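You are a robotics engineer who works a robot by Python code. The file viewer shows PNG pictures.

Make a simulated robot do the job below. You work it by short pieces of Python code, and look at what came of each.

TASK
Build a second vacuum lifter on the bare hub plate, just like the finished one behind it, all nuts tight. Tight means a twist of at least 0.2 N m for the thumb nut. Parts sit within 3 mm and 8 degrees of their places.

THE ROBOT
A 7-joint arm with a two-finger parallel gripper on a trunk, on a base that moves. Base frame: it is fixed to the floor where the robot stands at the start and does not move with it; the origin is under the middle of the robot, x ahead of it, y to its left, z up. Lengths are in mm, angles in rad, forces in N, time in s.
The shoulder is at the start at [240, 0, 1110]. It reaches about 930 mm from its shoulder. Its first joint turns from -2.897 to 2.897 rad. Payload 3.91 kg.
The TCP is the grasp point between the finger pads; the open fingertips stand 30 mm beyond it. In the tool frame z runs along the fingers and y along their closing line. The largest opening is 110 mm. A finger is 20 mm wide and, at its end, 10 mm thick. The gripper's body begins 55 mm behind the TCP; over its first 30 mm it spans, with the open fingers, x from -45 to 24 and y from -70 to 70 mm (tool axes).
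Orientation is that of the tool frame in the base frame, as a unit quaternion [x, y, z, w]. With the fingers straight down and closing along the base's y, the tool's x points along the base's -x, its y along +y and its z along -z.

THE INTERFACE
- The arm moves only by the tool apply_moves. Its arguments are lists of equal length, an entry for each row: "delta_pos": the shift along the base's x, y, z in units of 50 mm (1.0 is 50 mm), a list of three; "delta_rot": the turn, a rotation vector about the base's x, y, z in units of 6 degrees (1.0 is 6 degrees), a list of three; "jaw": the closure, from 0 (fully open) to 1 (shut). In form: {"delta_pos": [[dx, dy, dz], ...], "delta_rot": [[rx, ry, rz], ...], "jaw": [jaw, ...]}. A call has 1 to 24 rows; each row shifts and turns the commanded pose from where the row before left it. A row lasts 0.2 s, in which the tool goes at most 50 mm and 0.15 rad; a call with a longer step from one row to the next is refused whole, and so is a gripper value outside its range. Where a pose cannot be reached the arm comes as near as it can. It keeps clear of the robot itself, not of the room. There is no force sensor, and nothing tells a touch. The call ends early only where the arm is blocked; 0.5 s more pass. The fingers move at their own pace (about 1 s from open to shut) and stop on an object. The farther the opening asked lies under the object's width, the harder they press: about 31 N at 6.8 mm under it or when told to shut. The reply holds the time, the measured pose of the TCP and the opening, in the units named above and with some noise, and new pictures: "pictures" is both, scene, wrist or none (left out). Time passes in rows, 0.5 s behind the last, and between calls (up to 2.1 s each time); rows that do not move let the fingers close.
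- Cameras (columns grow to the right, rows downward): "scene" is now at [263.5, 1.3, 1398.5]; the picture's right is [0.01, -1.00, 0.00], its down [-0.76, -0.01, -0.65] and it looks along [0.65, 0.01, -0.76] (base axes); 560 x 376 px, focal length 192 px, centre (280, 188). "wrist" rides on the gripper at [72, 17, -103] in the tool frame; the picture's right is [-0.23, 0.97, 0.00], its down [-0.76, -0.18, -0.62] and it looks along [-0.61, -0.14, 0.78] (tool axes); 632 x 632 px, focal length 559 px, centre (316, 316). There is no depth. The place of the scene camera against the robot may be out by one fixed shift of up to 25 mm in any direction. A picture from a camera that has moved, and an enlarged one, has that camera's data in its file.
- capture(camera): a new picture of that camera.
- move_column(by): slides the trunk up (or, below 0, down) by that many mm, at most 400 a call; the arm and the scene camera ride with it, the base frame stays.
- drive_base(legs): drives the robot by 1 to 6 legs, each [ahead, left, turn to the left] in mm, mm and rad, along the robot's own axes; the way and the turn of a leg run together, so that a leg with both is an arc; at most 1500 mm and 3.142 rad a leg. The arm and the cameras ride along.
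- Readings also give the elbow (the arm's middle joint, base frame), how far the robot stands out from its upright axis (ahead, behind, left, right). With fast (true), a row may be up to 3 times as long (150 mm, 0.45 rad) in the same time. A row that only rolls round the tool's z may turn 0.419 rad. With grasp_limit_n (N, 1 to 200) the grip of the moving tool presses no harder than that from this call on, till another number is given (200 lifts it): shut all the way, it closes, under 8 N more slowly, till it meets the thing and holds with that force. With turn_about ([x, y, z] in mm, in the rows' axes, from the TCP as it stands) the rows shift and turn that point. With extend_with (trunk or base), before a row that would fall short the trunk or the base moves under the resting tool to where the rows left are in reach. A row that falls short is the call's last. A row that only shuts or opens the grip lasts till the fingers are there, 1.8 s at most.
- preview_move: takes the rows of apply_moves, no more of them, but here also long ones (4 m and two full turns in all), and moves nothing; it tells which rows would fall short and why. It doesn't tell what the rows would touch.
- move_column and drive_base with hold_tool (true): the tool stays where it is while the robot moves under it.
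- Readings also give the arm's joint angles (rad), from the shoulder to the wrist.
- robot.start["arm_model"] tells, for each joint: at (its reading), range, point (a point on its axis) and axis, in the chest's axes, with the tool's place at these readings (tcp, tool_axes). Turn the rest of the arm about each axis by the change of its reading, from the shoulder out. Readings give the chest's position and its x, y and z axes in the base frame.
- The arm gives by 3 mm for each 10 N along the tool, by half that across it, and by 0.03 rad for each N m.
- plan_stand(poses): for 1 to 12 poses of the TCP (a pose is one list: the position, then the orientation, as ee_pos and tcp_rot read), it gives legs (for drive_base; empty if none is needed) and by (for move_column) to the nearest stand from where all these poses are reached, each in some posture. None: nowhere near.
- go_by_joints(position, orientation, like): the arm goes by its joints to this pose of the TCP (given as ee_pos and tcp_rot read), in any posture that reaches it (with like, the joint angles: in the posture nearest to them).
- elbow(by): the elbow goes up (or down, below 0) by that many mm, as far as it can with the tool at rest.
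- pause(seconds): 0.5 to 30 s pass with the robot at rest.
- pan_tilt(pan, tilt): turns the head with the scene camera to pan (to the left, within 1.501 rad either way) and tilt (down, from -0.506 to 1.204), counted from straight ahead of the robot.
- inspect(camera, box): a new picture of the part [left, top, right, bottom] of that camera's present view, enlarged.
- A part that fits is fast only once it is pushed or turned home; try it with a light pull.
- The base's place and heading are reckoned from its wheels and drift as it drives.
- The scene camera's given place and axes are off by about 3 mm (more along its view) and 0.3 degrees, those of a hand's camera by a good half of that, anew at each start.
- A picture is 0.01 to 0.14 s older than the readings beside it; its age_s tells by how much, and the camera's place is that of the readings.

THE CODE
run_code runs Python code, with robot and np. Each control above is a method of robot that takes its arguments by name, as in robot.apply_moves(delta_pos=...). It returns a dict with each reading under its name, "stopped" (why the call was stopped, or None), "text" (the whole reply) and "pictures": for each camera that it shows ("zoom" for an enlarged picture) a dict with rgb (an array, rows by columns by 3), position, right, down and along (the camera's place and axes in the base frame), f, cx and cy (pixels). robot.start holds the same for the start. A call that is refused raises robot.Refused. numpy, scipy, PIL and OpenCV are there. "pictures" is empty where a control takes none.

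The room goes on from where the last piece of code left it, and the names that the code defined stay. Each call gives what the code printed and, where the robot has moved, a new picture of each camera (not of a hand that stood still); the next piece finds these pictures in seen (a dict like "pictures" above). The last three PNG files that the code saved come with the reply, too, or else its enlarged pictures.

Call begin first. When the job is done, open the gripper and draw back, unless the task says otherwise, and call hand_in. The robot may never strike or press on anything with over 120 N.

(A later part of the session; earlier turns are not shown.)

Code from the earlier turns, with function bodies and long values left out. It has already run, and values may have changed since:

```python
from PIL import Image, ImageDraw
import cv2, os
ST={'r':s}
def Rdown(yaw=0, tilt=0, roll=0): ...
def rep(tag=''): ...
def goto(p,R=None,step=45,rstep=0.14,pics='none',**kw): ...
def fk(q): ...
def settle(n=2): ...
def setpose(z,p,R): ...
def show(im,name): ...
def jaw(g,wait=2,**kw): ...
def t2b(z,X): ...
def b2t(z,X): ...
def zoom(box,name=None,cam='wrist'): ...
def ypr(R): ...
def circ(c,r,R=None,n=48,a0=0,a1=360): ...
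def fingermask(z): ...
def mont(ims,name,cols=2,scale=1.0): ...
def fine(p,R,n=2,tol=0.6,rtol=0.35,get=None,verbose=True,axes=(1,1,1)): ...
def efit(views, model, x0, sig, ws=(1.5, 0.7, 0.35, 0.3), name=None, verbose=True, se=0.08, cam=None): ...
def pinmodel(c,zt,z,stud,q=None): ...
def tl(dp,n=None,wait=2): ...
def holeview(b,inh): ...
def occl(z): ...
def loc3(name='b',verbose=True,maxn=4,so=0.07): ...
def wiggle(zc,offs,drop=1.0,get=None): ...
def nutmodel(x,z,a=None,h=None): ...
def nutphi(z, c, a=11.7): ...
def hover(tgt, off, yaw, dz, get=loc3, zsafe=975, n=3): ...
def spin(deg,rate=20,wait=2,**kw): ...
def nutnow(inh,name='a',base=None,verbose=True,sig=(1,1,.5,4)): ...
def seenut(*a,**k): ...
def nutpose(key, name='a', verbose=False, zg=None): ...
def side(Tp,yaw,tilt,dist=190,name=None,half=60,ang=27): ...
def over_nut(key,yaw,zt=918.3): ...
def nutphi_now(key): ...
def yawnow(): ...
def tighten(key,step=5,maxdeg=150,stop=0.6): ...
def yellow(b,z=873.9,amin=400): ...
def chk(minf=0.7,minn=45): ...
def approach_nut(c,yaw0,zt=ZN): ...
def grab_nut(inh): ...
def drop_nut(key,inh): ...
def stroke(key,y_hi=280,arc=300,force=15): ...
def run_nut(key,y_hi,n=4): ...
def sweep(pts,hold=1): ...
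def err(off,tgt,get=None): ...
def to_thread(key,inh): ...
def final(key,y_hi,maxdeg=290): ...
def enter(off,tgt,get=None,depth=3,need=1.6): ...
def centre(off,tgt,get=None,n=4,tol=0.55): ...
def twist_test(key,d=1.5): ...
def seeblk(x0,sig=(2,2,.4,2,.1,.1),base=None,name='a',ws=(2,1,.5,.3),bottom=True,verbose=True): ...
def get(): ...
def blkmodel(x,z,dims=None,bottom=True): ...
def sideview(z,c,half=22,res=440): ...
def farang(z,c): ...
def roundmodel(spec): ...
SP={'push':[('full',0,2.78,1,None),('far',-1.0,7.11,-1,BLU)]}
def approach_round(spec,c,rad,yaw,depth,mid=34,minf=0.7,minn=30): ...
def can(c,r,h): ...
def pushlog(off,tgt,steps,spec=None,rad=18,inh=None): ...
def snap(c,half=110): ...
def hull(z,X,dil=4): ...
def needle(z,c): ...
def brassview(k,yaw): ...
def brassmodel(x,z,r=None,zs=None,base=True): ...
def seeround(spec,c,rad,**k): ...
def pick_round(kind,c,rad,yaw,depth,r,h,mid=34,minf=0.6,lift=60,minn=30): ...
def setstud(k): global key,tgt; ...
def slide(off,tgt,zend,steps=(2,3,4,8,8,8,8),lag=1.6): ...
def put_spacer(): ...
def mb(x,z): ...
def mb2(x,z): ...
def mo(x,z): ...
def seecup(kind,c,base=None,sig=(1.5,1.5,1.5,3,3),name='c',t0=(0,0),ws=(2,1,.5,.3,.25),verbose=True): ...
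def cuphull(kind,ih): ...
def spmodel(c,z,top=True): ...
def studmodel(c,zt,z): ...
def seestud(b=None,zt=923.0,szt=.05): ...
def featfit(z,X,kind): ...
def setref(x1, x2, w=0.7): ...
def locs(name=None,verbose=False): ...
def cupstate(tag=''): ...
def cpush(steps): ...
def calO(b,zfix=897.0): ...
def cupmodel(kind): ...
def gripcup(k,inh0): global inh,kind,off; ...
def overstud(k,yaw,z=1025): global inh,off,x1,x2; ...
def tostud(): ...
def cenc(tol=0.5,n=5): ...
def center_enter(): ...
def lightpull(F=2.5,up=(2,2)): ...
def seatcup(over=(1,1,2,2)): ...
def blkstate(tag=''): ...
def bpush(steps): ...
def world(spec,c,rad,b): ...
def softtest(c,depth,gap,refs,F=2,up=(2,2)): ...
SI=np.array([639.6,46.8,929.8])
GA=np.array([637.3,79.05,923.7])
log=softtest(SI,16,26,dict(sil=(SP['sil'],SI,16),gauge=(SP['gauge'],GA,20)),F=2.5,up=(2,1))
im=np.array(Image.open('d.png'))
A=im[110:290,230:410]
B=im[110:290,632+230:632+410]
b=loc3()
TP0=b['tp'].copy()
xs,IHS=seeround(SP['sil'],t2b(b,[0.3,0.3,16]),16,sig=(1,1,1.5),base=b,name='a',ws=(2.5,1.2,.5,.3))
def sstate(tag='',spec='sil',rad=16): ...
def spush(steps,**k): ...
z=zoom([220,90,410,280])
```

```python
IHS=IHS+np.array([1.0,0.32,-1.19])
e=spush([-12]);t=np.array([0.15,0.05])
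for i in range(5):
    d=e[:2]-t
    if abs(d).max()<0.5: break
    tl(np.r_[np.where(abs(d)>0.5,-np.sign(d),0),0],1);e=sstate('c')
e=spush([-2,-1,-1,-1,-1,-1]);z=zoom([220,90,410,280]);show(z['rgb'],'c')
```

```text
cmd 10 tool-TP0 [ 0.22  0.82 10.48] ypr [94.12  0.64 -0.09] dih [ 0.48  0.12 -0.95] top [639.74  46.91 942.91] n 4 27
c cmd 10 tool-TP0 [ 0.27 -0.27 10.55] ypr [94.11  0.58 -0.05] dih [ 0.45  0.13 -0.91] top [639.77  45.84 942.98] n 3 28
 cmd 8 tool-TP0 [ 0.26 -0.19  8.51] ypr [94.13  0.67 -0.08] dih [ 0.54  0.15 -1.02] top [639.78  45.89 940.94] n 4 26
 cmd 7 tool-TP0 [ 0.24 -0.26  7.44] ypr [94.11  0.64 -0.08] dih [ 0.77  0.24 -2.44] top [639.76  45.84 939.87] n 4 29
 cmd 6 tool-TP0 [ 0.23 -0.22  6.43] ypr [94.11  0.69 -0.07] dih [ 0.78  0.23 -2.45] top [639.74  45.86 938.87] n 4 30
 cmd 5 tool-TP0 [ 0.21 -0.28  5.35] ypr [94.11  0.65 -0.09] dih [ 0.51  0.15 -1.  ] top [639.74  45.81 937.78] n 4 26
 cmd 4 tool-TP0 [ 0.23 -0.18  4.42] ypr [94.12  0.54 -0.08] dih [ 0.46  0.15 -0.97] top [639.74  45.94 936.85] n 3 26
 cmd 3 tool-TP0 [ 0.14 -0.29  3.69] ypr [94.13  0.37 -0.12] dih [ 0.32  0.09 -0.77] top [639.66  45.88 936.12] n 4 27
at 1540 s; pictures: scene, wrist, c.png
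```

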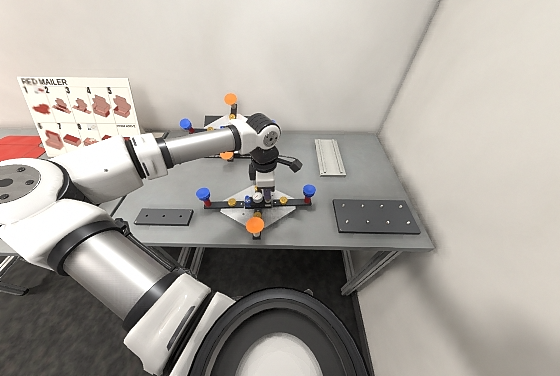

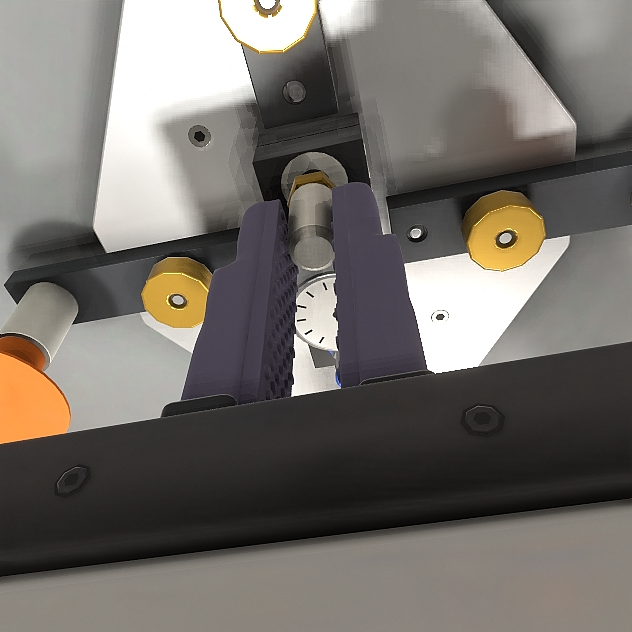

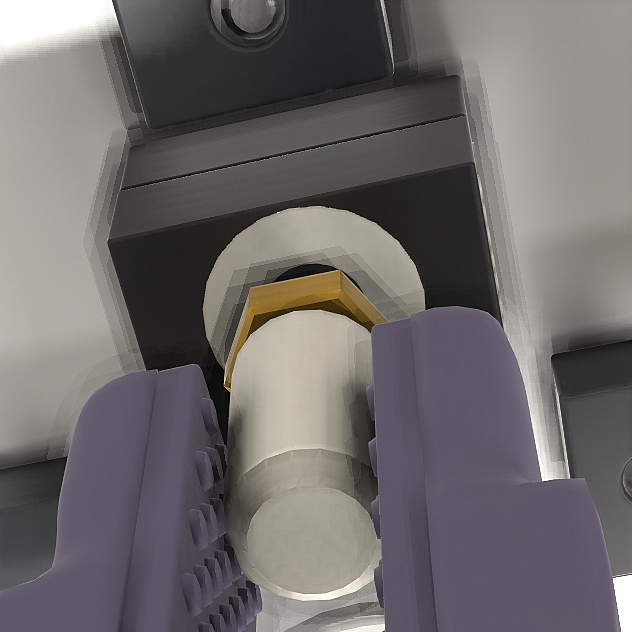

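```python
e=spush([-1,-1]);z=zoom([220,90,410,280]);show(z['rgb'],'c')
```

```text
cmd 2 tool-TP0 [ 0.   -0.09  2.54] ypr [94.08  0.51 -0.09] dih [-0.85 -0.27  0.9 ] top [639.52  46.04 934.97] n 3 43
 cmd 1 tool-TP0 [-0.06 -0.35  1.54] ypr [94.1   0.36 -0.13] dih [-1.01 -0.31  1.12] top [639.47  45.83 933.97] n 4 43
at 1541 s; pictures: scene, wrist, c.png
```

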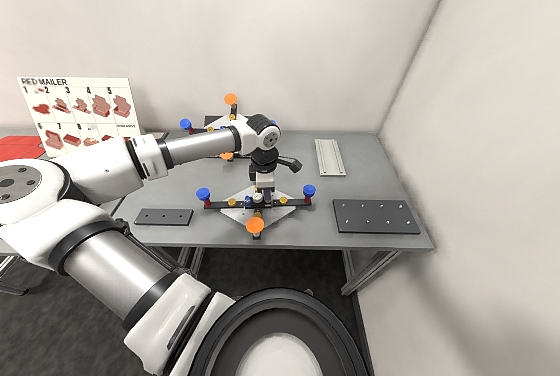

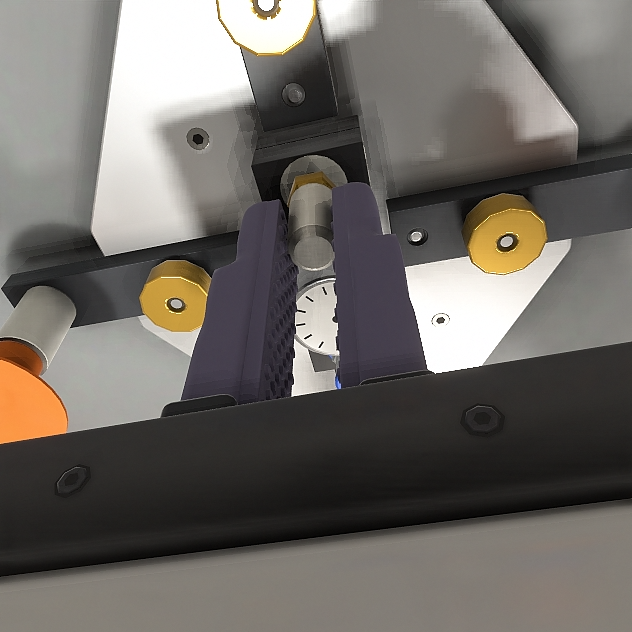

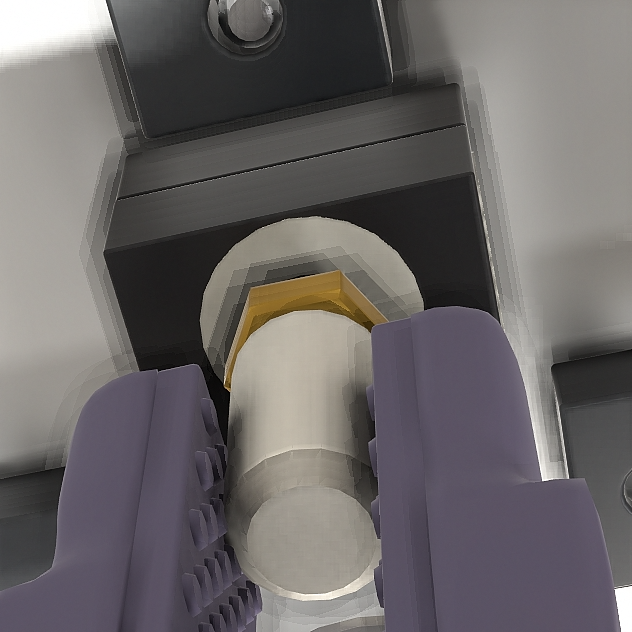

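```python
e=spush([-1,-1,-1,-1,-1,-1,-1,-2,-2]);z=zoom([220,90,410,280]);show(z['rgb'],'c');ZS0=z
```

```text
cmd 0 tool-TP0 [-0.12 -0.15  0.58] ypr [94.07  0.48 -0.09] dih [-0.92 -0.28  0.99] top [639.39  45.99 933.01] n 3 43
 cmd -1 tool-TP0 [-0.26 -0.4  -0.37] ypr [94.05  0.33 -0.17] dih [-1.06 -0.34  1.18] top [639.28  45.79 932.05] n 3 43
 cmd -2 tool-TP0 [-0.3  -0.14 -1.43] ypr [94.1   0.53 -0.13] dih [-0.89 -0.3   0.97] top [639.23  45.99 931.  ] n 4 43
 cmd -3 tool-TP0 [-0.3   0.01 -2.49] ypr [94.08  0.55 -0.13] dih [-0.86 -0.29  0.93] top [639.23  46.13 929.94] n 3 43
 cmd -4 tool-TP0 [ 0.23 -0.07 -3.24] ypr [94.11  0.37 -0.15] dih [-1.27 -0.35  1.49] top [639.76  46.11 929.19] n 3 42
 cmd -5 tool-TP0 [ 0.23 -0.07 -3.24] ypr [94.11  0.37 -0.14] dih [-1.27 -0.35  1.49] top [639.76  46.1  929.18] n 3 42
 cmd -6 tool-TP0 [ 0.22  0.01 -3.25] ypr [94.13  0.49 -0.15] dih [-1.19 -0.34  1.39] top [639.75  46.15 929.18] n 4 42
 cmd -8 tool-TP0 [ 0.17 -0.02 -3.26] ypr [94.12  0.48 -0.19] dih [-1.22 -0.37  1.44] top [639.72  46.13 929.17] n 4 43
 cmd -10 tool-TP0 [ 0.23 -0.06 -3.37] ypr [94.12  0.43 -0.21] dih [-1.31 -0.38  1.56] top [639.78  46.09 929.06] n 4 42
at 1547 s; pictures: scene, wrist, c.png
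```

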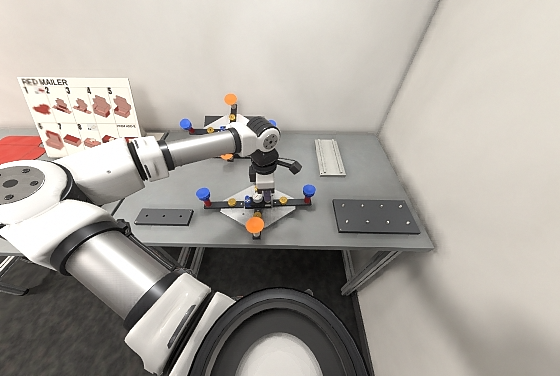

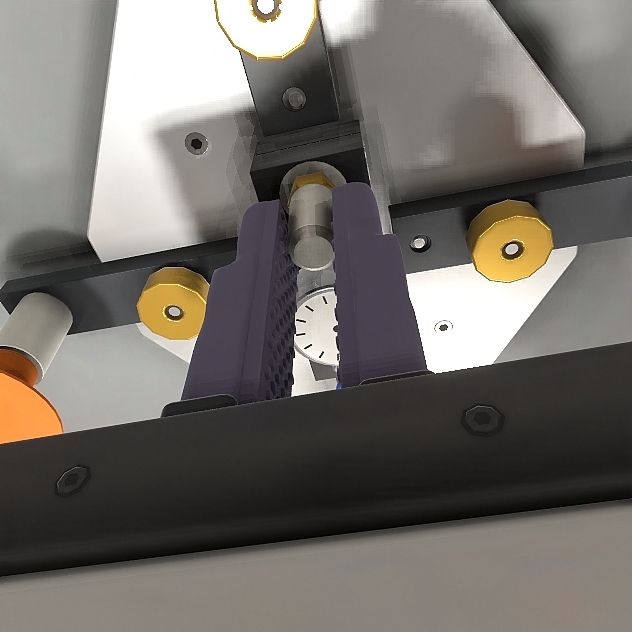

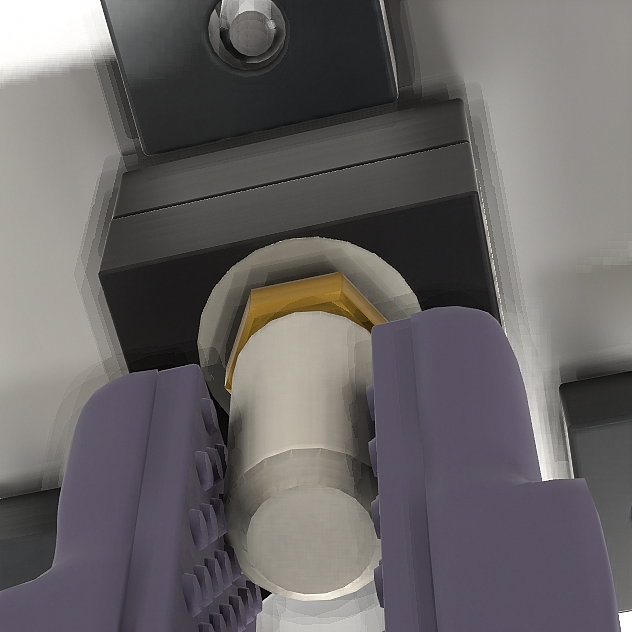

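```python
spush([3,2]);print(jaw(0,5,grasp_limit_n=1));sstate('soft');z0=zoom([220,90,410,280])
spush([2,2,1]);z1=zoom([220,90,410,280]);mont([z0,z1],'c')
```

```text
cmd -7 tool-TP0 [ 0.24 -0.08 -3.32] ypr [94.08  0.4  -0.18] dih [-1.33 -0.37  1.57] top [639.78  46.08 929.1 ] n 3 42
 cmd -5 tool-TP0 [ 0.24 -0.09 -3.31] ypr [94.08  0.41 -0.18] dih [-1.33 -0.37  1.58] top [639.78  46.07 929.11] n 3 42
13.4
soft cmd -5 tool-TP0 [ 0.23 -0.48 -3.35] ypr [94.06  0.3  -0.25] dih [-0.65 -0.13 -0.48] top [639.79  45.71 929.07] n 3 34
 cmd -3 tool-TP0 [ 0.1  -0.26 -2.93] ypr [94.06  0.38 -0.19] dih [-1.74 -0.43  2.14] top [639.64  45.91 929.5 ] n 3 34
 cmd -1 tool-TP0 [ 0.14  0.29 -1.7 ] ypr [94.12  0.36 -0.17] dih [-1.24 -0.33  1.36] top [639.68  46.47 930.72] n 4 43
 cmd 0 tool-TP0 [ 0.34 -0.23 -0.38] ypr [94.06  0.25 -0.17] dih [-0.42  0.   -0.91] top [639.87  45.98 932.05] n 3 53
at 1552 s; pictures: scene, wrist, c.png
```

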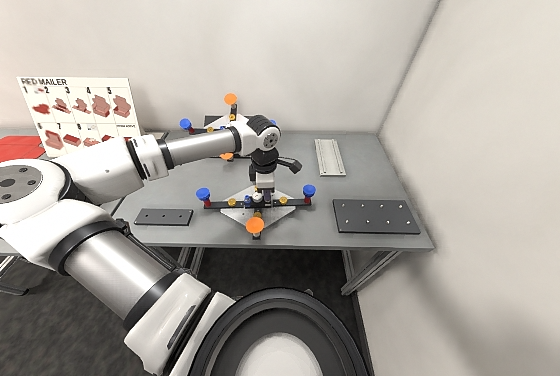

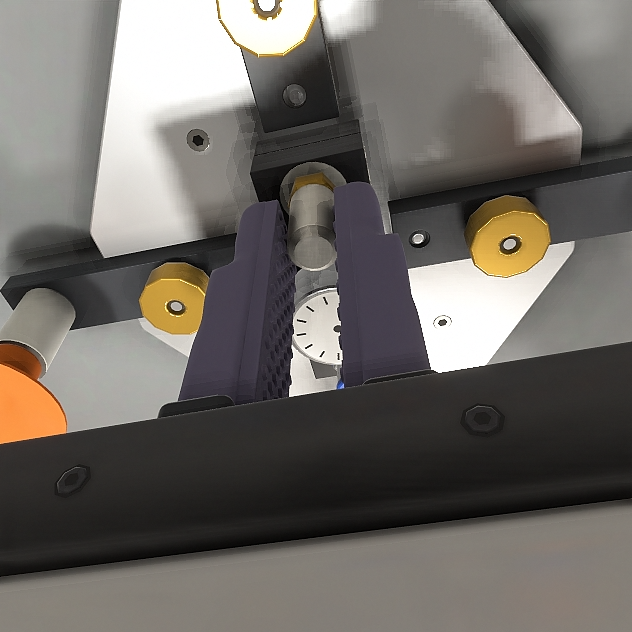

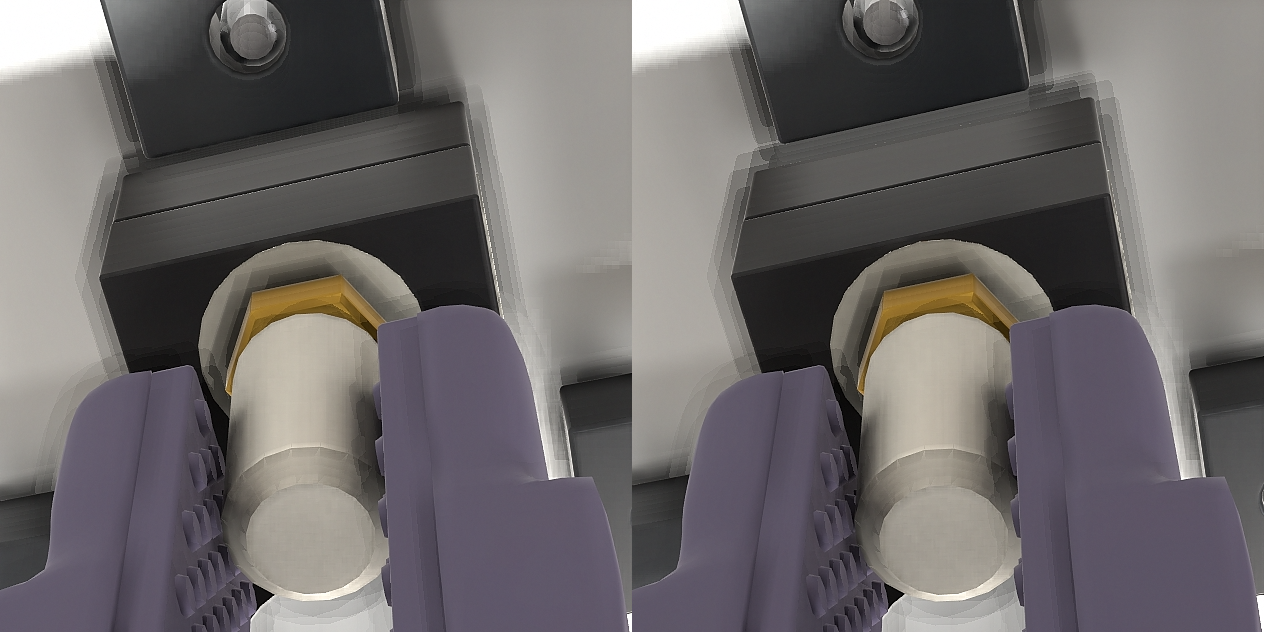

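```python
spush([-2,-2,-1]);z2=zoom([220,90,410,280]);print(jaw(26,3));z3=zoom([220,90,410,280]);mont([z2,z3],'a');tl((0,0,30),3)
PU=np.array([635.2,112.0,919.8])
goto([PU[0],PU[1],976],Rdown(94),step=20);goto(PU+[0,0,42],Rdown(94),step=12);settle()
b=loc3(verbose=False,name=None);xp,ih=seeround(SP['push'],PU,12,sig=(1.5,1.5,.3),base=b,name='c',ws=(2,1,.5,.3));PU=np.r_[xp[:2],919.8]
```

```text
cmd -2 tool-TP0 [ 0.49 -0.69 -2.45] ypr [94.04  0.17 -0.22] dih [-0.8  -0.08 -0.43] top [640.04  45.55 929.98] n 2 52
 cmd -4 tool-TP0 [ 0.58 -0.77 -3.04] ypr [94.06  0.23 -0.23] dih [-0.92 -0.09 -0.25] top [640.13  45.45 929.39] n 3 52
 cmd -5 tool-TP0 [ 0.56 -0.75 -3.04] ypr [94.09  0.29 -0.24] dih [-0.88 -0.09 -0.3 ] top [640.12  45.45 929.39] n 3 52
25.5
part [635.65 111.33 919.28] inl 71/73 in tool [ 1.81  0.21 43.25]
at 1560 s; pictures: scene, wrist, a.png, c.png
```

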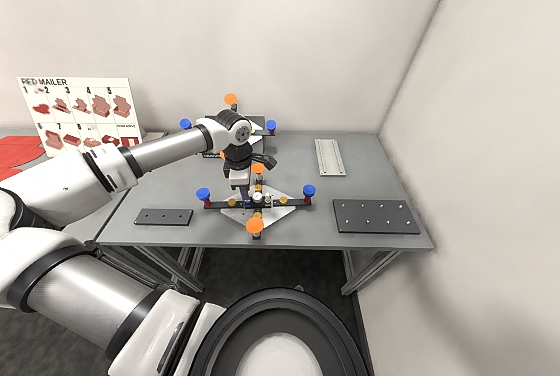

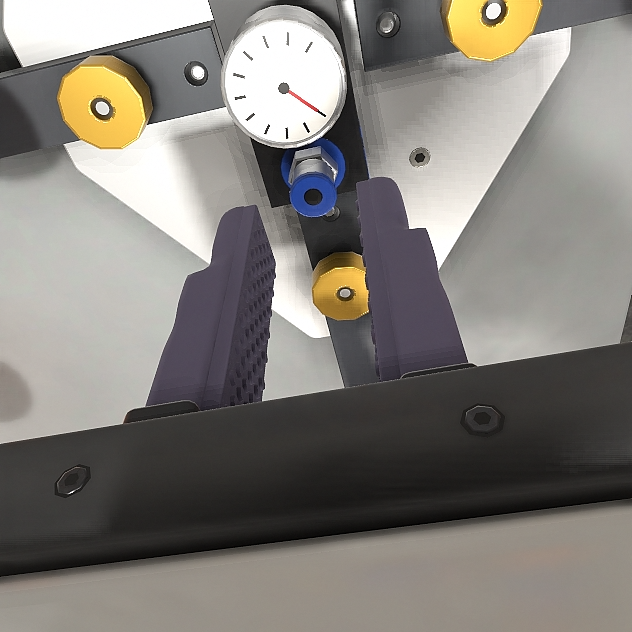

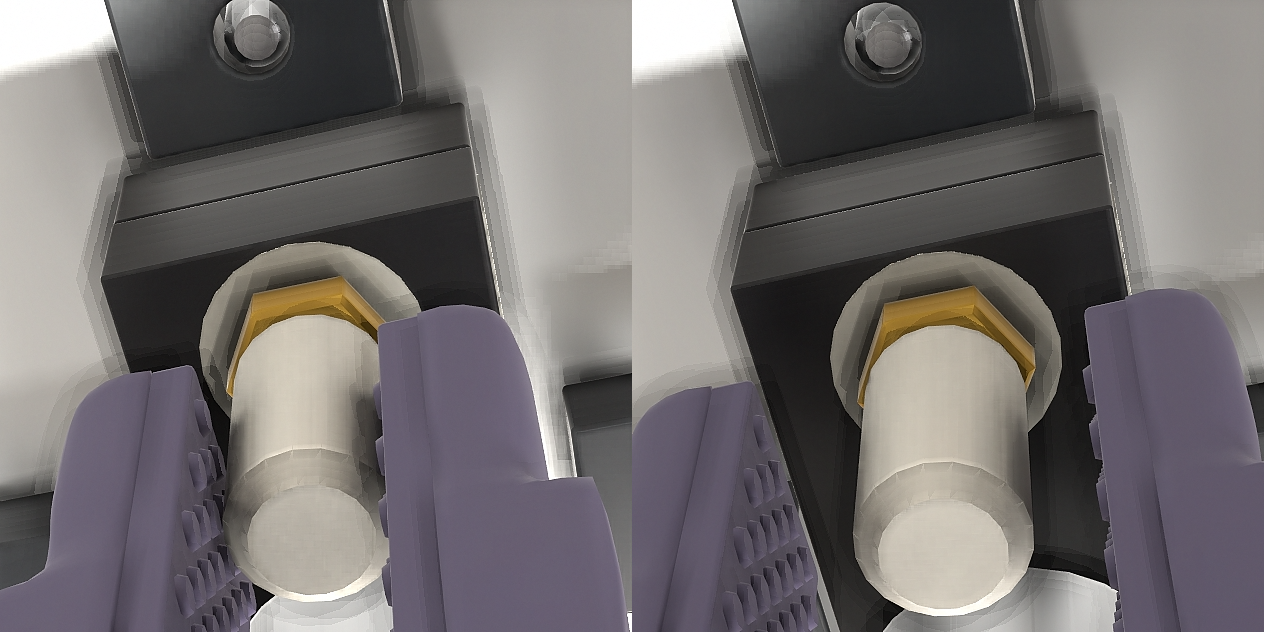

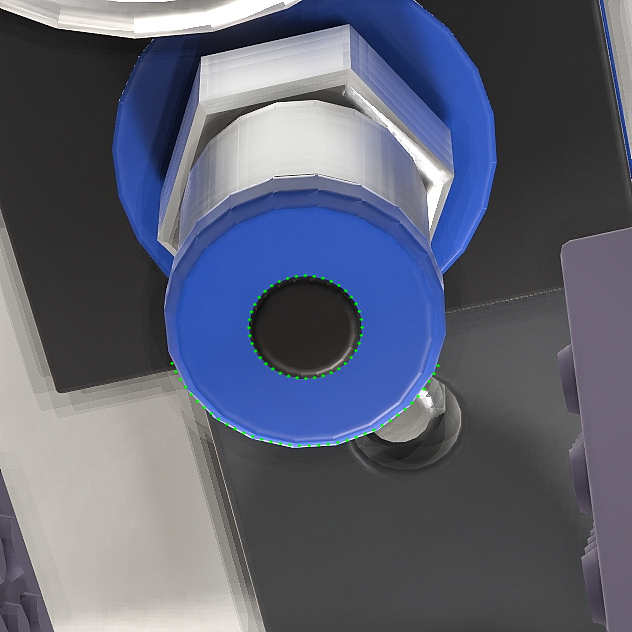

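```python
PU[2]=919.5
def getp():
    b=loc3(verbose=False,name=None);x_,ih=seeround(SP['push'],PU,12,sig=(1.5,1.5,.1),base=b,name=None,ws=(2,1,.5,.3));ST['ih']=ih
    return setpose(b,PU-b['tR'].apply(ih),b['tR'])
fine(PU+[0,0,34],Rdown(94),n=2,get=getp,tol=0.6)
b=fine(PU+[0,0,19],Rdown(94),n=4,get=getp,tol=0.6);IHS=ST['ih']
print(jaw(0,6,grasp_limit_n=1));TP0=loc3(verbose=False,name=None)['tp'].copy();ST['cmd']=0;sstate(spec='push',rad=12)
z0=zoom([200,70,430,300]);spush([2,1],spec='push',rad=12);z1=zoom([200,70,430,300]);mont([z0,z1],'c')
```

```text
part [635.63 111.25 919.44] inl 72/74 in tool [ 1.9   0.24 43.09]
part [635.66 111.26 919.45] inl 71/74 in tool [ 0.16  0.02 34.67]
part [635.66 111.27 919.44] inl 70/74 in tool [ 0.26  0.   33.54]
fine: left [-0.13 -0.15  0.46] [-0.18 -0.26 -0.06] after 2
part [635.66 111.27 919.44] inl 70/74 in tool [ 0.26  0.   33.54]
part [635.64 111.23 919.45] inl 71/74 in tool [-0.5  -0.04 17.71]
part [635.65 111.22 919.45] inl 71/74 in tool [-0.39  0.03 18.86]
fine: left [-0.13  0.47  0.14] [-0.23 -0.23 -0.06] after 2
13.7
 cmd 0 tool-TP0 [-0.  0.  0.] ypr [94.07 -0.29  0.2 ] dih [-0.13  0.19  0.2 ] top [635.72 111.2  919.62] n 3 56
 cmd 2 tool-TP0 [ 0.03 -0.11  1.62] ypr [94.06 -0.26  0.2 ] dih [ 0.19  0.27 -0.28] top [635.75 111.08 921.24] n 3 54
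 cmd 3 tool-TP0 [0.23 0.51 2.5 ] ypr [94.04 -0.15  0.24] dih [0.5  0.2  0.86] top [635.94 111.66 922.12] n 3 55
at 1568 s; pictures: scene, wrist, c.png
```

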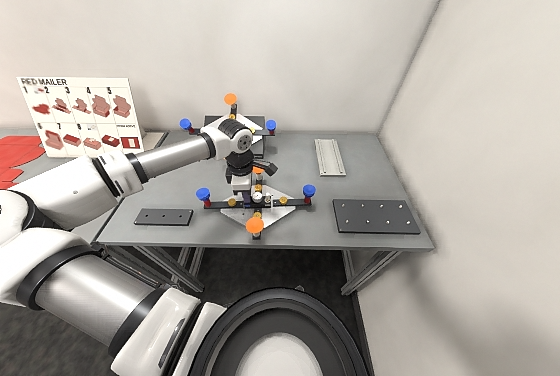

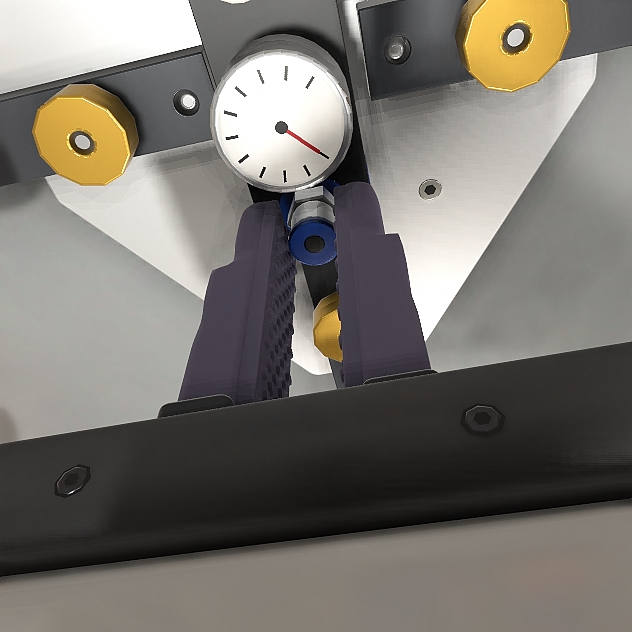

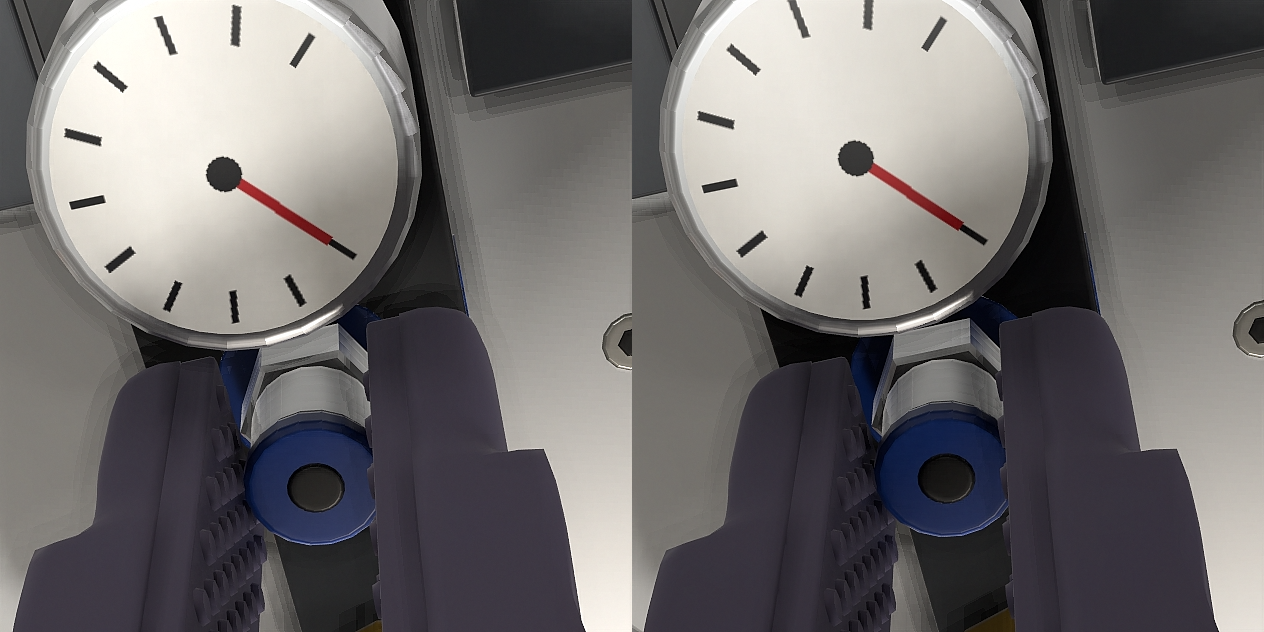

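```python
spush([-2,-1],spec='push',rad=12);print(jaw(24,3))
b=fine(PU+[0,0,17],Rdown(94),n=4,get=getp,tol=0.6)
print(jaw(0,4,grasp_limit_n=200));b=loc3(verbose=False,name=None);TP0=b['tp'].copy();ST['cmd']=0
x_,IHS=seeround(SP['push'],PU,12,sig=(1.5,1.5,.2),base=b,name=None,ws=(2,1,.5,.3))
K_=dict(spec='push',rad=12)
spush([3,4,5,10],**K_);z=zoom([200,70,430,300]);show(z['rgb'],'c')
```

```text
cmd 1 tool-TP0 [0.28 0.85 1.18] ypr [94.06 -0.24  0.24] dih [0.35 0.16 1.21] top [635.99 112.03 920.81] n 3 55
 cmd 0 tool-TP0 [-0.57  0.63  0.6 ] ypr [94.04 -0.21  0.15] dih [0.24 0.12 1.19] top [635.16 111.81 920.22] n 3 57
23.6
part [635.01 111.25 919.44] inl 73/75 in tool [ 0.21  0.21 19.5 ]
part [634.99 111.24 919.44] inl 71/75 in tool [ 0.18  0.18 17.4 ]
fine: left [-0.2  -0.15 -0.4 ] [-0.15 -0.13 -0.01] after 1
12.6
part [634.93 111.31 919.46] inl 54/54 in tool [ 0.08  0.24 17.54]
rej s6 0.6875 16
rej s7 0.7222222222222222 18
 cmd 3 tool-TP0 [ 0.09 -0.69  2.75] ypr [93.85 -0.29  0.16] dih [-0.01 -0.01  0.01] top [635.02 110.66 922.21] n 1 53
 cmd 7 tool-TP0 [ 0.21 -0.09  6.41] ypr [94.04 -0.21  0.18] dih [-0.05 -0.02  0.08] top [635.13 111.23 925.86] n 3 53
 cmd 12 tool-TP0 [ 0.13 -0.04 11.51] ypr [94.05 -0.19  0.17] dih [-0.01 -0.01  0.01] top [635.05 111.27 930.97] n 3 53
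rej s7 0.8235294117647058 17
 cmd 22 tool-TP0 [ 0.33 -0.61 21.57] ypr [94.05 -0.22  0.13] dih [ 0.07  0.01 -0.14] top [635.27 110.71 941.03] n 2 53
at 1577 s; pictures: scene, wrist, c.png
```

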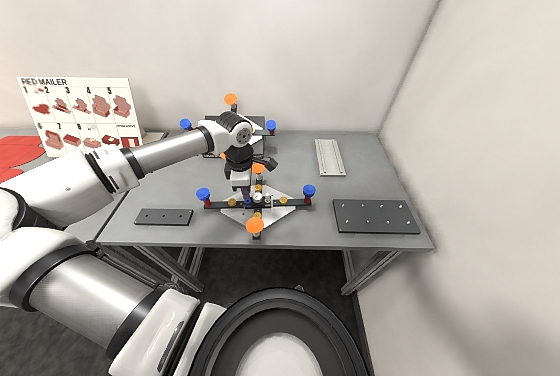

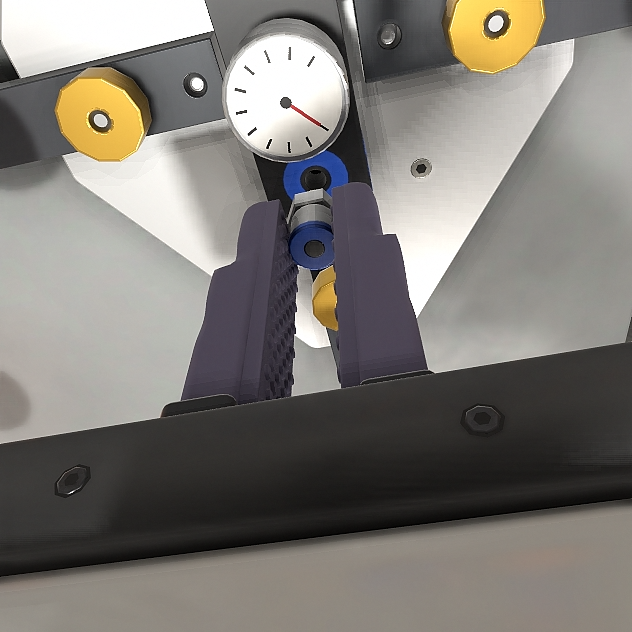

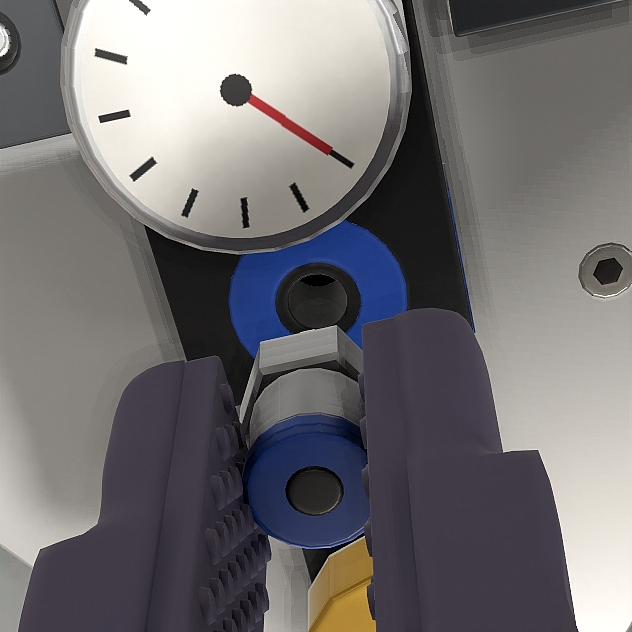

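```python
e=spush([-10],**K_);t=np.array([0.1,-0.05])
for i in range(5):
    d=e[:2]-t
    if abs(d).max()<0.5: break
    tl(np.r_[np.where(abs(d)>0.5,-np.sign(d),0),0],1);e=sstate('c',**K_)
z0=e[2];c0=ST['cmd']
while ST['cmd']>0:
    e=spush([-2 if ST['cmd']>9 or ST['cmd'] in (4,) else -1],**K_)
    if e[2]-(z0+ST['cmd']-c0)>1.7: print('LAG');break
z=zoom([200,70,430,300]);show(z['rgb'],'c')
```

```text
rej s6 0.75 20
 cmd 12 tool-TP0 [ 0.12 -0.52 11.83] ypr [93.86 -0.27  0.2 ] dih [ 0.02 -0.   -0.04] top [635.04 110.81 931.29] n 2 54
 cmd 10 tool-TP0 [ 0.18 -0.26  9.63] ypr [94.01 -0.21  0.12] dih [ 0.04  0.01 -0.09] top [635.12 111.06 929.09] n 3 54
 cmd 8 tool-TP0 [ 0.25 -0.18  8.05] ypr [94.02 -0.21  0.17] dih [-0.03 -0.01  0.05] top [635.18 111.14 927.51] n 3 53
 cmd 7 tool-TP0 [ 0.23 -0.2   7.02] ypr [94.02 -0.17  0.15] dih [-0.05 -0.02  0.08] top [635.16 111.1  926.48] n 3 53
 cmd 6 tool-TP0 [ 0.22 -0.26  6.  ] ypr [94.03 -0.18  0.14] dih [-0.03 -0.01  0.05] top [635.16 111.05 925.46] n 3 53
rej s7 0.8 20
 cmd 5 tool-TP0 [ 0.23 -0.37  5.02] ypr [94.05 -0.21  0.16] dih [-0.05 -0.02  0.09] top [635.16 110.95 924.48] n 2 53
 cmd 4 tool-TP0 [ 0.25 -0.3   3.81] ypr [94.02 -0.19  0.16] dih [-0.05 -0.02  0.08] top [635.18 111.01 923.27] n 3 54
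 cmd 2 tool-TP0 [ 0.18 -0.28  1.67] ypr [94.01 -0.18  0.13] dih [-0.04 -0.01  0.06] top [635.12 111.03 921.13] n 3 54
 cmd 1 tool-TP0 [ 0.2  -0.29  0.6 ] ypr [94.02 -0.2   0.15] dih [-0.05 -0.02  0.08] top [635.13 111.03 920.06] n 3 53
 cmd 0 tool-TP0 [ 0.1  -0.05  0.01] ypr [94.03 -0.2   0.22] dih [-0.05 -0.02  0.08] top [635.01 111.26 919.47] n 3 54
at 1585 s; pictures: scene, wrist, c.png
```

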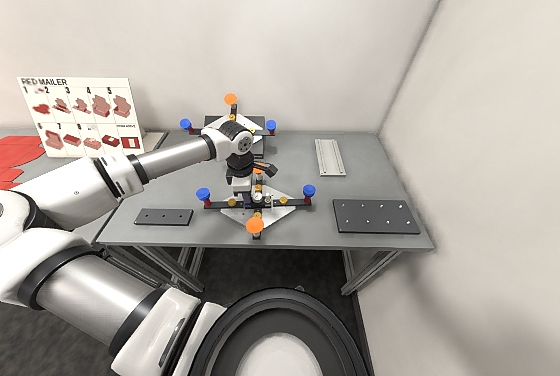

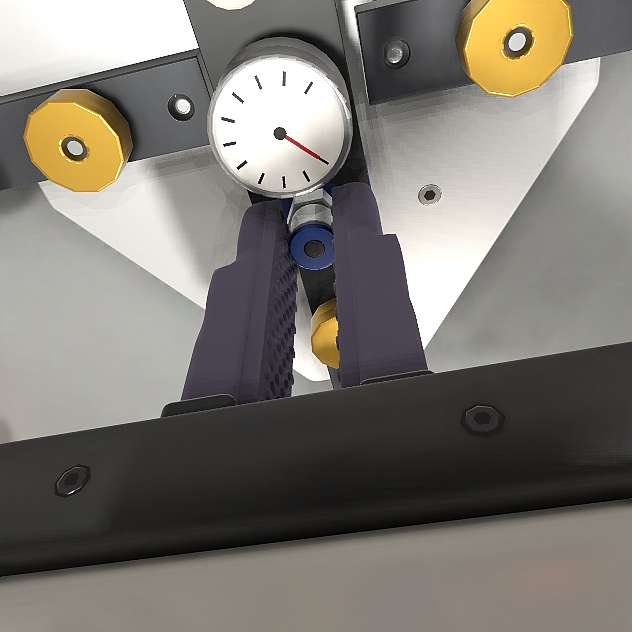

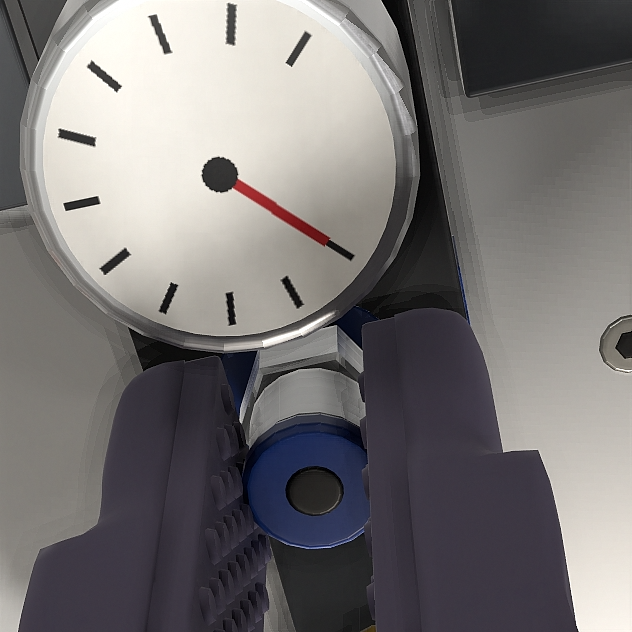

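```python
spush([-1,-1,-2,-2,3,2],**K_);print(jaw(0,5,grasp_limit_n=1));sstate('soft',**K_);z0=zoom([200,70,430,300])
def gz():
    x_,n=world(SP['gauge'],GA,20,ST['b']);print('    gauge',x_,n)
gz()
for d in (2,1,1): spush([d],**K_);gz()
z1=zoom([200,70,430,300]);mont([z0,z1],'c')
```

```text
cmd -1 tool-TP0 [ 0.03 -0.06  0.01] ypr [94.01 -0.22  0.13] dih [-0.04 -0.02  0.06] top [634.96 111.26 919.47] n 3 53
 cmd -2 tool-TP0 [ 0.03 -0.04 -0.01] ypr [94.02 -0.19  0.13] dih [-0.06 -0.02  0.1 ] top [634.97 111.27 919.45] n 3 54
 cmd -4 tool-TP0 [ 0.01 -0.01 -0.02] ypr [94.01 -0.16  0.07] dih [-0.09 -0.03  0.15] top [634.96 111.29 919.43] n 3 53
rej s6 0.875 16
 cmd -6 tool-TP0 [ 0.01 -0.07 -0.51] ypr [93.91 -0.27  0.06] dih [-0.01 -0.01 -0.03] top [634.97 111.27 918.95] n 2 51
rej s6 0.8095238095238095 21
 cmd -3 tool-TP0 [ 0.02 -0.12 -0.4 ] ypr [93.89 -0.27  0.06] dih [-0.06 -0.03  0.06] top [634.97 111.22 919.06] n 2 51
rej s6 0.8823529411764706 17
 cmd -1 tool-TP0 [ 0.05 -0.13 -0.38] ypr [93.87 -0.25  0.1 ] dih [-0.04 -0.02  0.03] top [635.   111.2  919.08] n 2 51
13.4
rej s6 0.8421052631578947 19
soft cmd -1 tool-TP0 [ 0.01 -0.15 -0.41] ypr [93.87 -0.28  0.04] dih [-0.05 -0.03  0.03] top [634.97 111.19 919.04] n 2 56
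    gauge [637.24  78.5  922.85] 92
rej s6 0.7894736842105263 19
 cmd 1 tool-TP0 [-0.04 -0.28  0.08] ypr [93.85 -0.25  0.08] dih [ 0.05 -0.01 -0.12] top [634.91 111.05 919.54] n 2 53
    gauge [637.17  78.26 923.21] 94
 cmd 2 tool-TP0 [ 0.62 -0.12  1.51] ypr [93.99 -0.2  -0.01] dih [ 0.25  0.04 -0.37] top [635.6  111.2  920.97] n 3 52
    gauge [637.7   78.13 924.71] 84
 cmd 3 tool-TP0 [ 0.62 -0.4   2.12] ypr [94.   -0.18 -0.01] dih [ 0.33  0.05 -0.46] top [635.61 110.91 921.58] n 3 52
    gauge [637.67  77.69 925.33] 74
at 1592 s; pictures: scene, wrist, c.png
```

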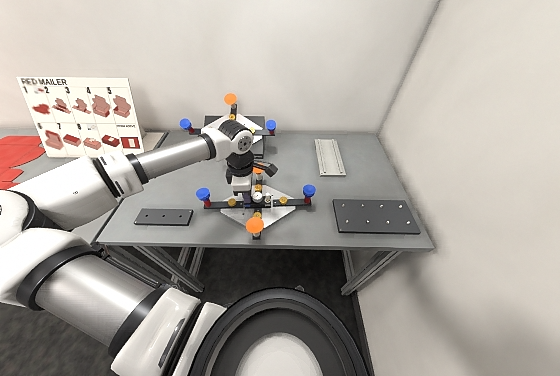

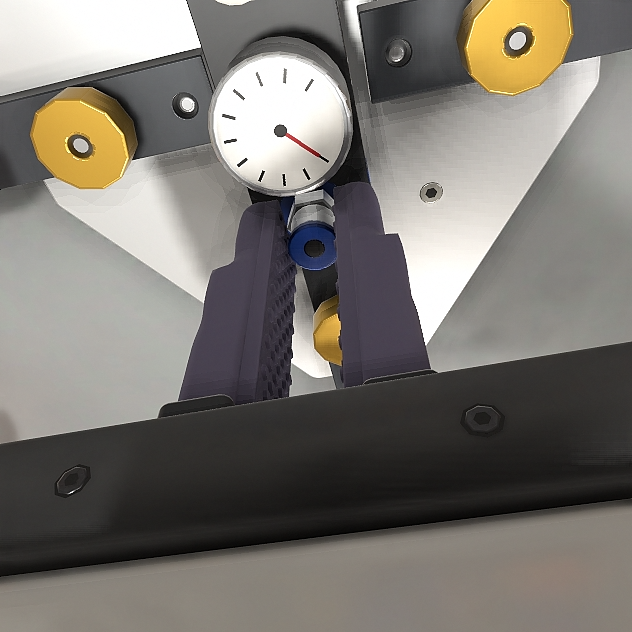

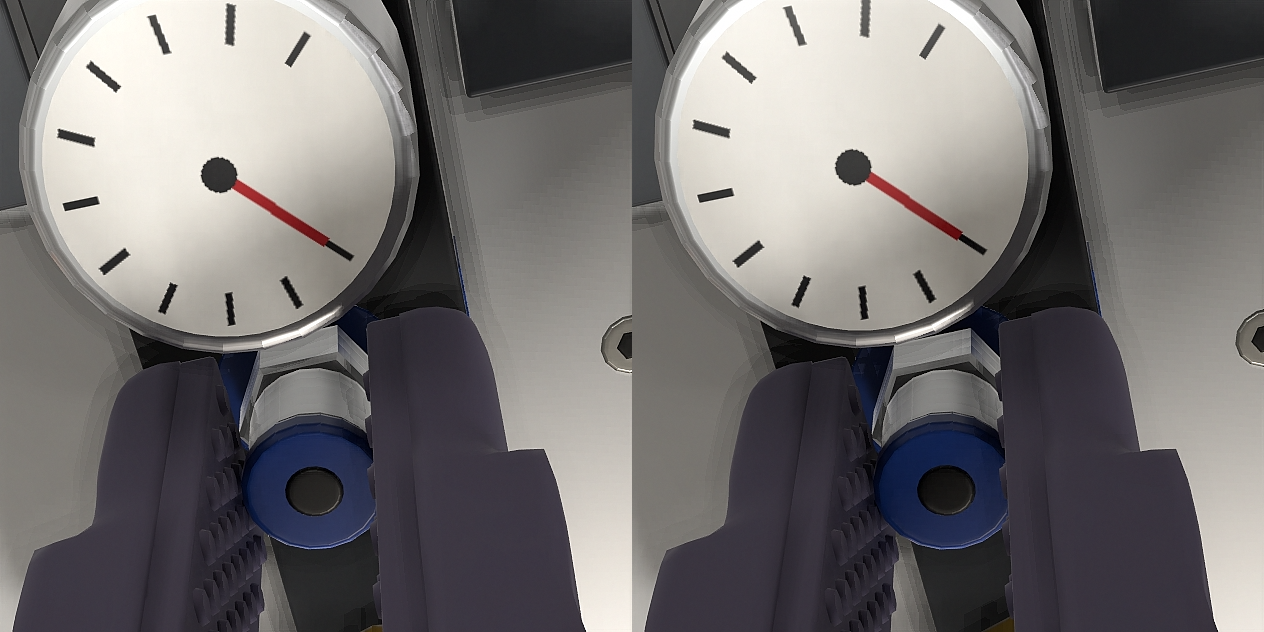

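```python
def dialfit(z,g0):
    z['c0']=np.array(g0);fingermask(z)
    def m(x,z):
        c=np.array(x[:3]);a=farang(z,z['c0'])
        return [(circ(c,1.43,None,40),1,None),(circ(c+[0,0,-.2],14.0,None,160),-1,None)]
    x=efit([z],m,g0,[3,3,5],ws=(2,1,.5,.3,.2),verbose=False);return x,b2t(z,x),ST['inl'],ST['npts']
for z in (z0,z1): print(dialfit(z,[637.3,78.5,923.5]),z['tp'])
# tick marks: scale between the two pictures
def ticks(z):
    g=cv2.cvtColor(z['rgb'],cv2.COLOR_RGB2GRAY);m=(g<90).astype('u1');n,l,st,ce=cv2.connectedComponentsWithStats(m)
    return np.array([c for s,c in zip(st,ce) if 150<s[4]<520 and c[0]<380 and c[1]<335 and c[1]>30])
T0,T1=ticks(z0),ticks(z1);pairs=[(a,T1[np.argmin(np.linalg.norm(T1-a,axis=1))]) for a in T0]
pairs=[p_ for p_ in pairs if np.linalg.norm(p_[0]-p_[1])<14];A=np.array([p_[0] for p_ in pairs]);B=np.array([p_[1] for p_ in pairs]);print(np.c_[A,B-A])
Mx=np.linalg.lstsq(np.c_[A,np.ones(len(A))],B,rcond=None)[0];print(np.round(Mx*1000,1))
show(cv2.addWeighted(z0['rgb'],.5,z1['rgb'],.5,0),'a')
```

```text
(array([636.86,  76.26, 925.52]), array([33.97,  0.29, 10.97]), 96, 139) [634.87 110.13 936.65]
(array([637.04,  75.45, 928.63]), array([34.92,  1.06, 10.14]), 103, 148) [635.74 110.32 938.9 ]
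[[297.04  49.33   2.28  -7.61]
 [103.07  76.46   3.82  -8.88]
 [ 75.72 137.29   3.33  -8.85]
 [ 80.41 203.3    2.65  -8.41]
 [ 20.43 222.42   3.31  -0.79]
 [114.03 261.23   1.88  -7.65]
 [291.12 292.11   1.1   -6.  ]
 [167.31 298.06   1.34  -6.8 ]
 [229.74 308.46   1.13  -6.18]]
[[  993.3    -5.1]
 [   -7.2  1010. ]
 [ 4807.9 -8059.1]]
at 1592 s; pictures: a.png
```

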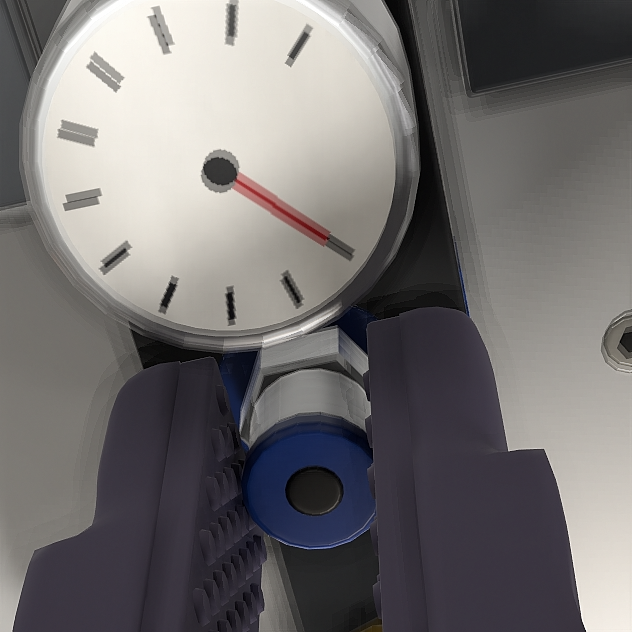

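```python
for d in (-2,-1,-1,-1): spush([d],**K_);gz()
z2=zoom([200,70,430,300]);print(jaw(26,3));sstate('open',**K_);gz();z3=zoom([200,70,430,300]);mont([z2,z3],'c')
jaw(26,0,grasp_limit_n=200);tl((0,0,25),3);tl((0,0,70));rep()
```

```text
rej s6 0.8571428571428571 21
 cmd 1 tool-TP0 [ 0.72 -0.14  0.44] ypr [93.88 -0.23  0.08] dih [ 0.11  0.01 -0.11] top [635.67 111.18 919.9 ] n 2 53
    gauge [637.71  78.31 923.59] 88
 cmd 0 tool-TP0 [ 0.67 -0.09 -0.01] ypr [94.01 -0.24 -0.04] dih [-0.07 -0.03  0.09] top [635.66 111.24 919.45] n 3 55
    gauge [637.78  78.53 923.31] 90
 cmd -1 tool-TP0 [ 0.67 -0.06 -0.03] ypr [94.   -0.19 -0.04] dih [-0.06 -0.03  0.06] top [635.66 111.26 919.43] n 3 55
    gauge [637.8   78.55 923.31] 90
 cmd -2 tool-TP0 [ 0.64 -0.04 -1.26] ypr [93.99 -0.2  -0.08] dih [-0.15 -0.05 -1.01] top [635.64 111.27 918.2 ] n 3 55
    gauge [637.79  78.56 923.27] 91
25.9
open cmd -2 tool-TP0 [ 0.66 -0.   -2.34] ypr [94.   -0.16 -0.04] dih [-0.35 -0.12 -1.67] top [635.65 111.3  917.12] n 3 74
    gauge [637.82  78.59 923.21] 90
 t 1599.7 p [ 634.4  110.1 1029.6] ypr [93.89 -0.16 -0.17] gap 25.9 q [-1.36  1.92  1.43  2.07  1.2   1.53  0.78] elb [342.1, 322.3, 1235.3]
at 1600 s; pictures: scene, wrist, c.png
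```

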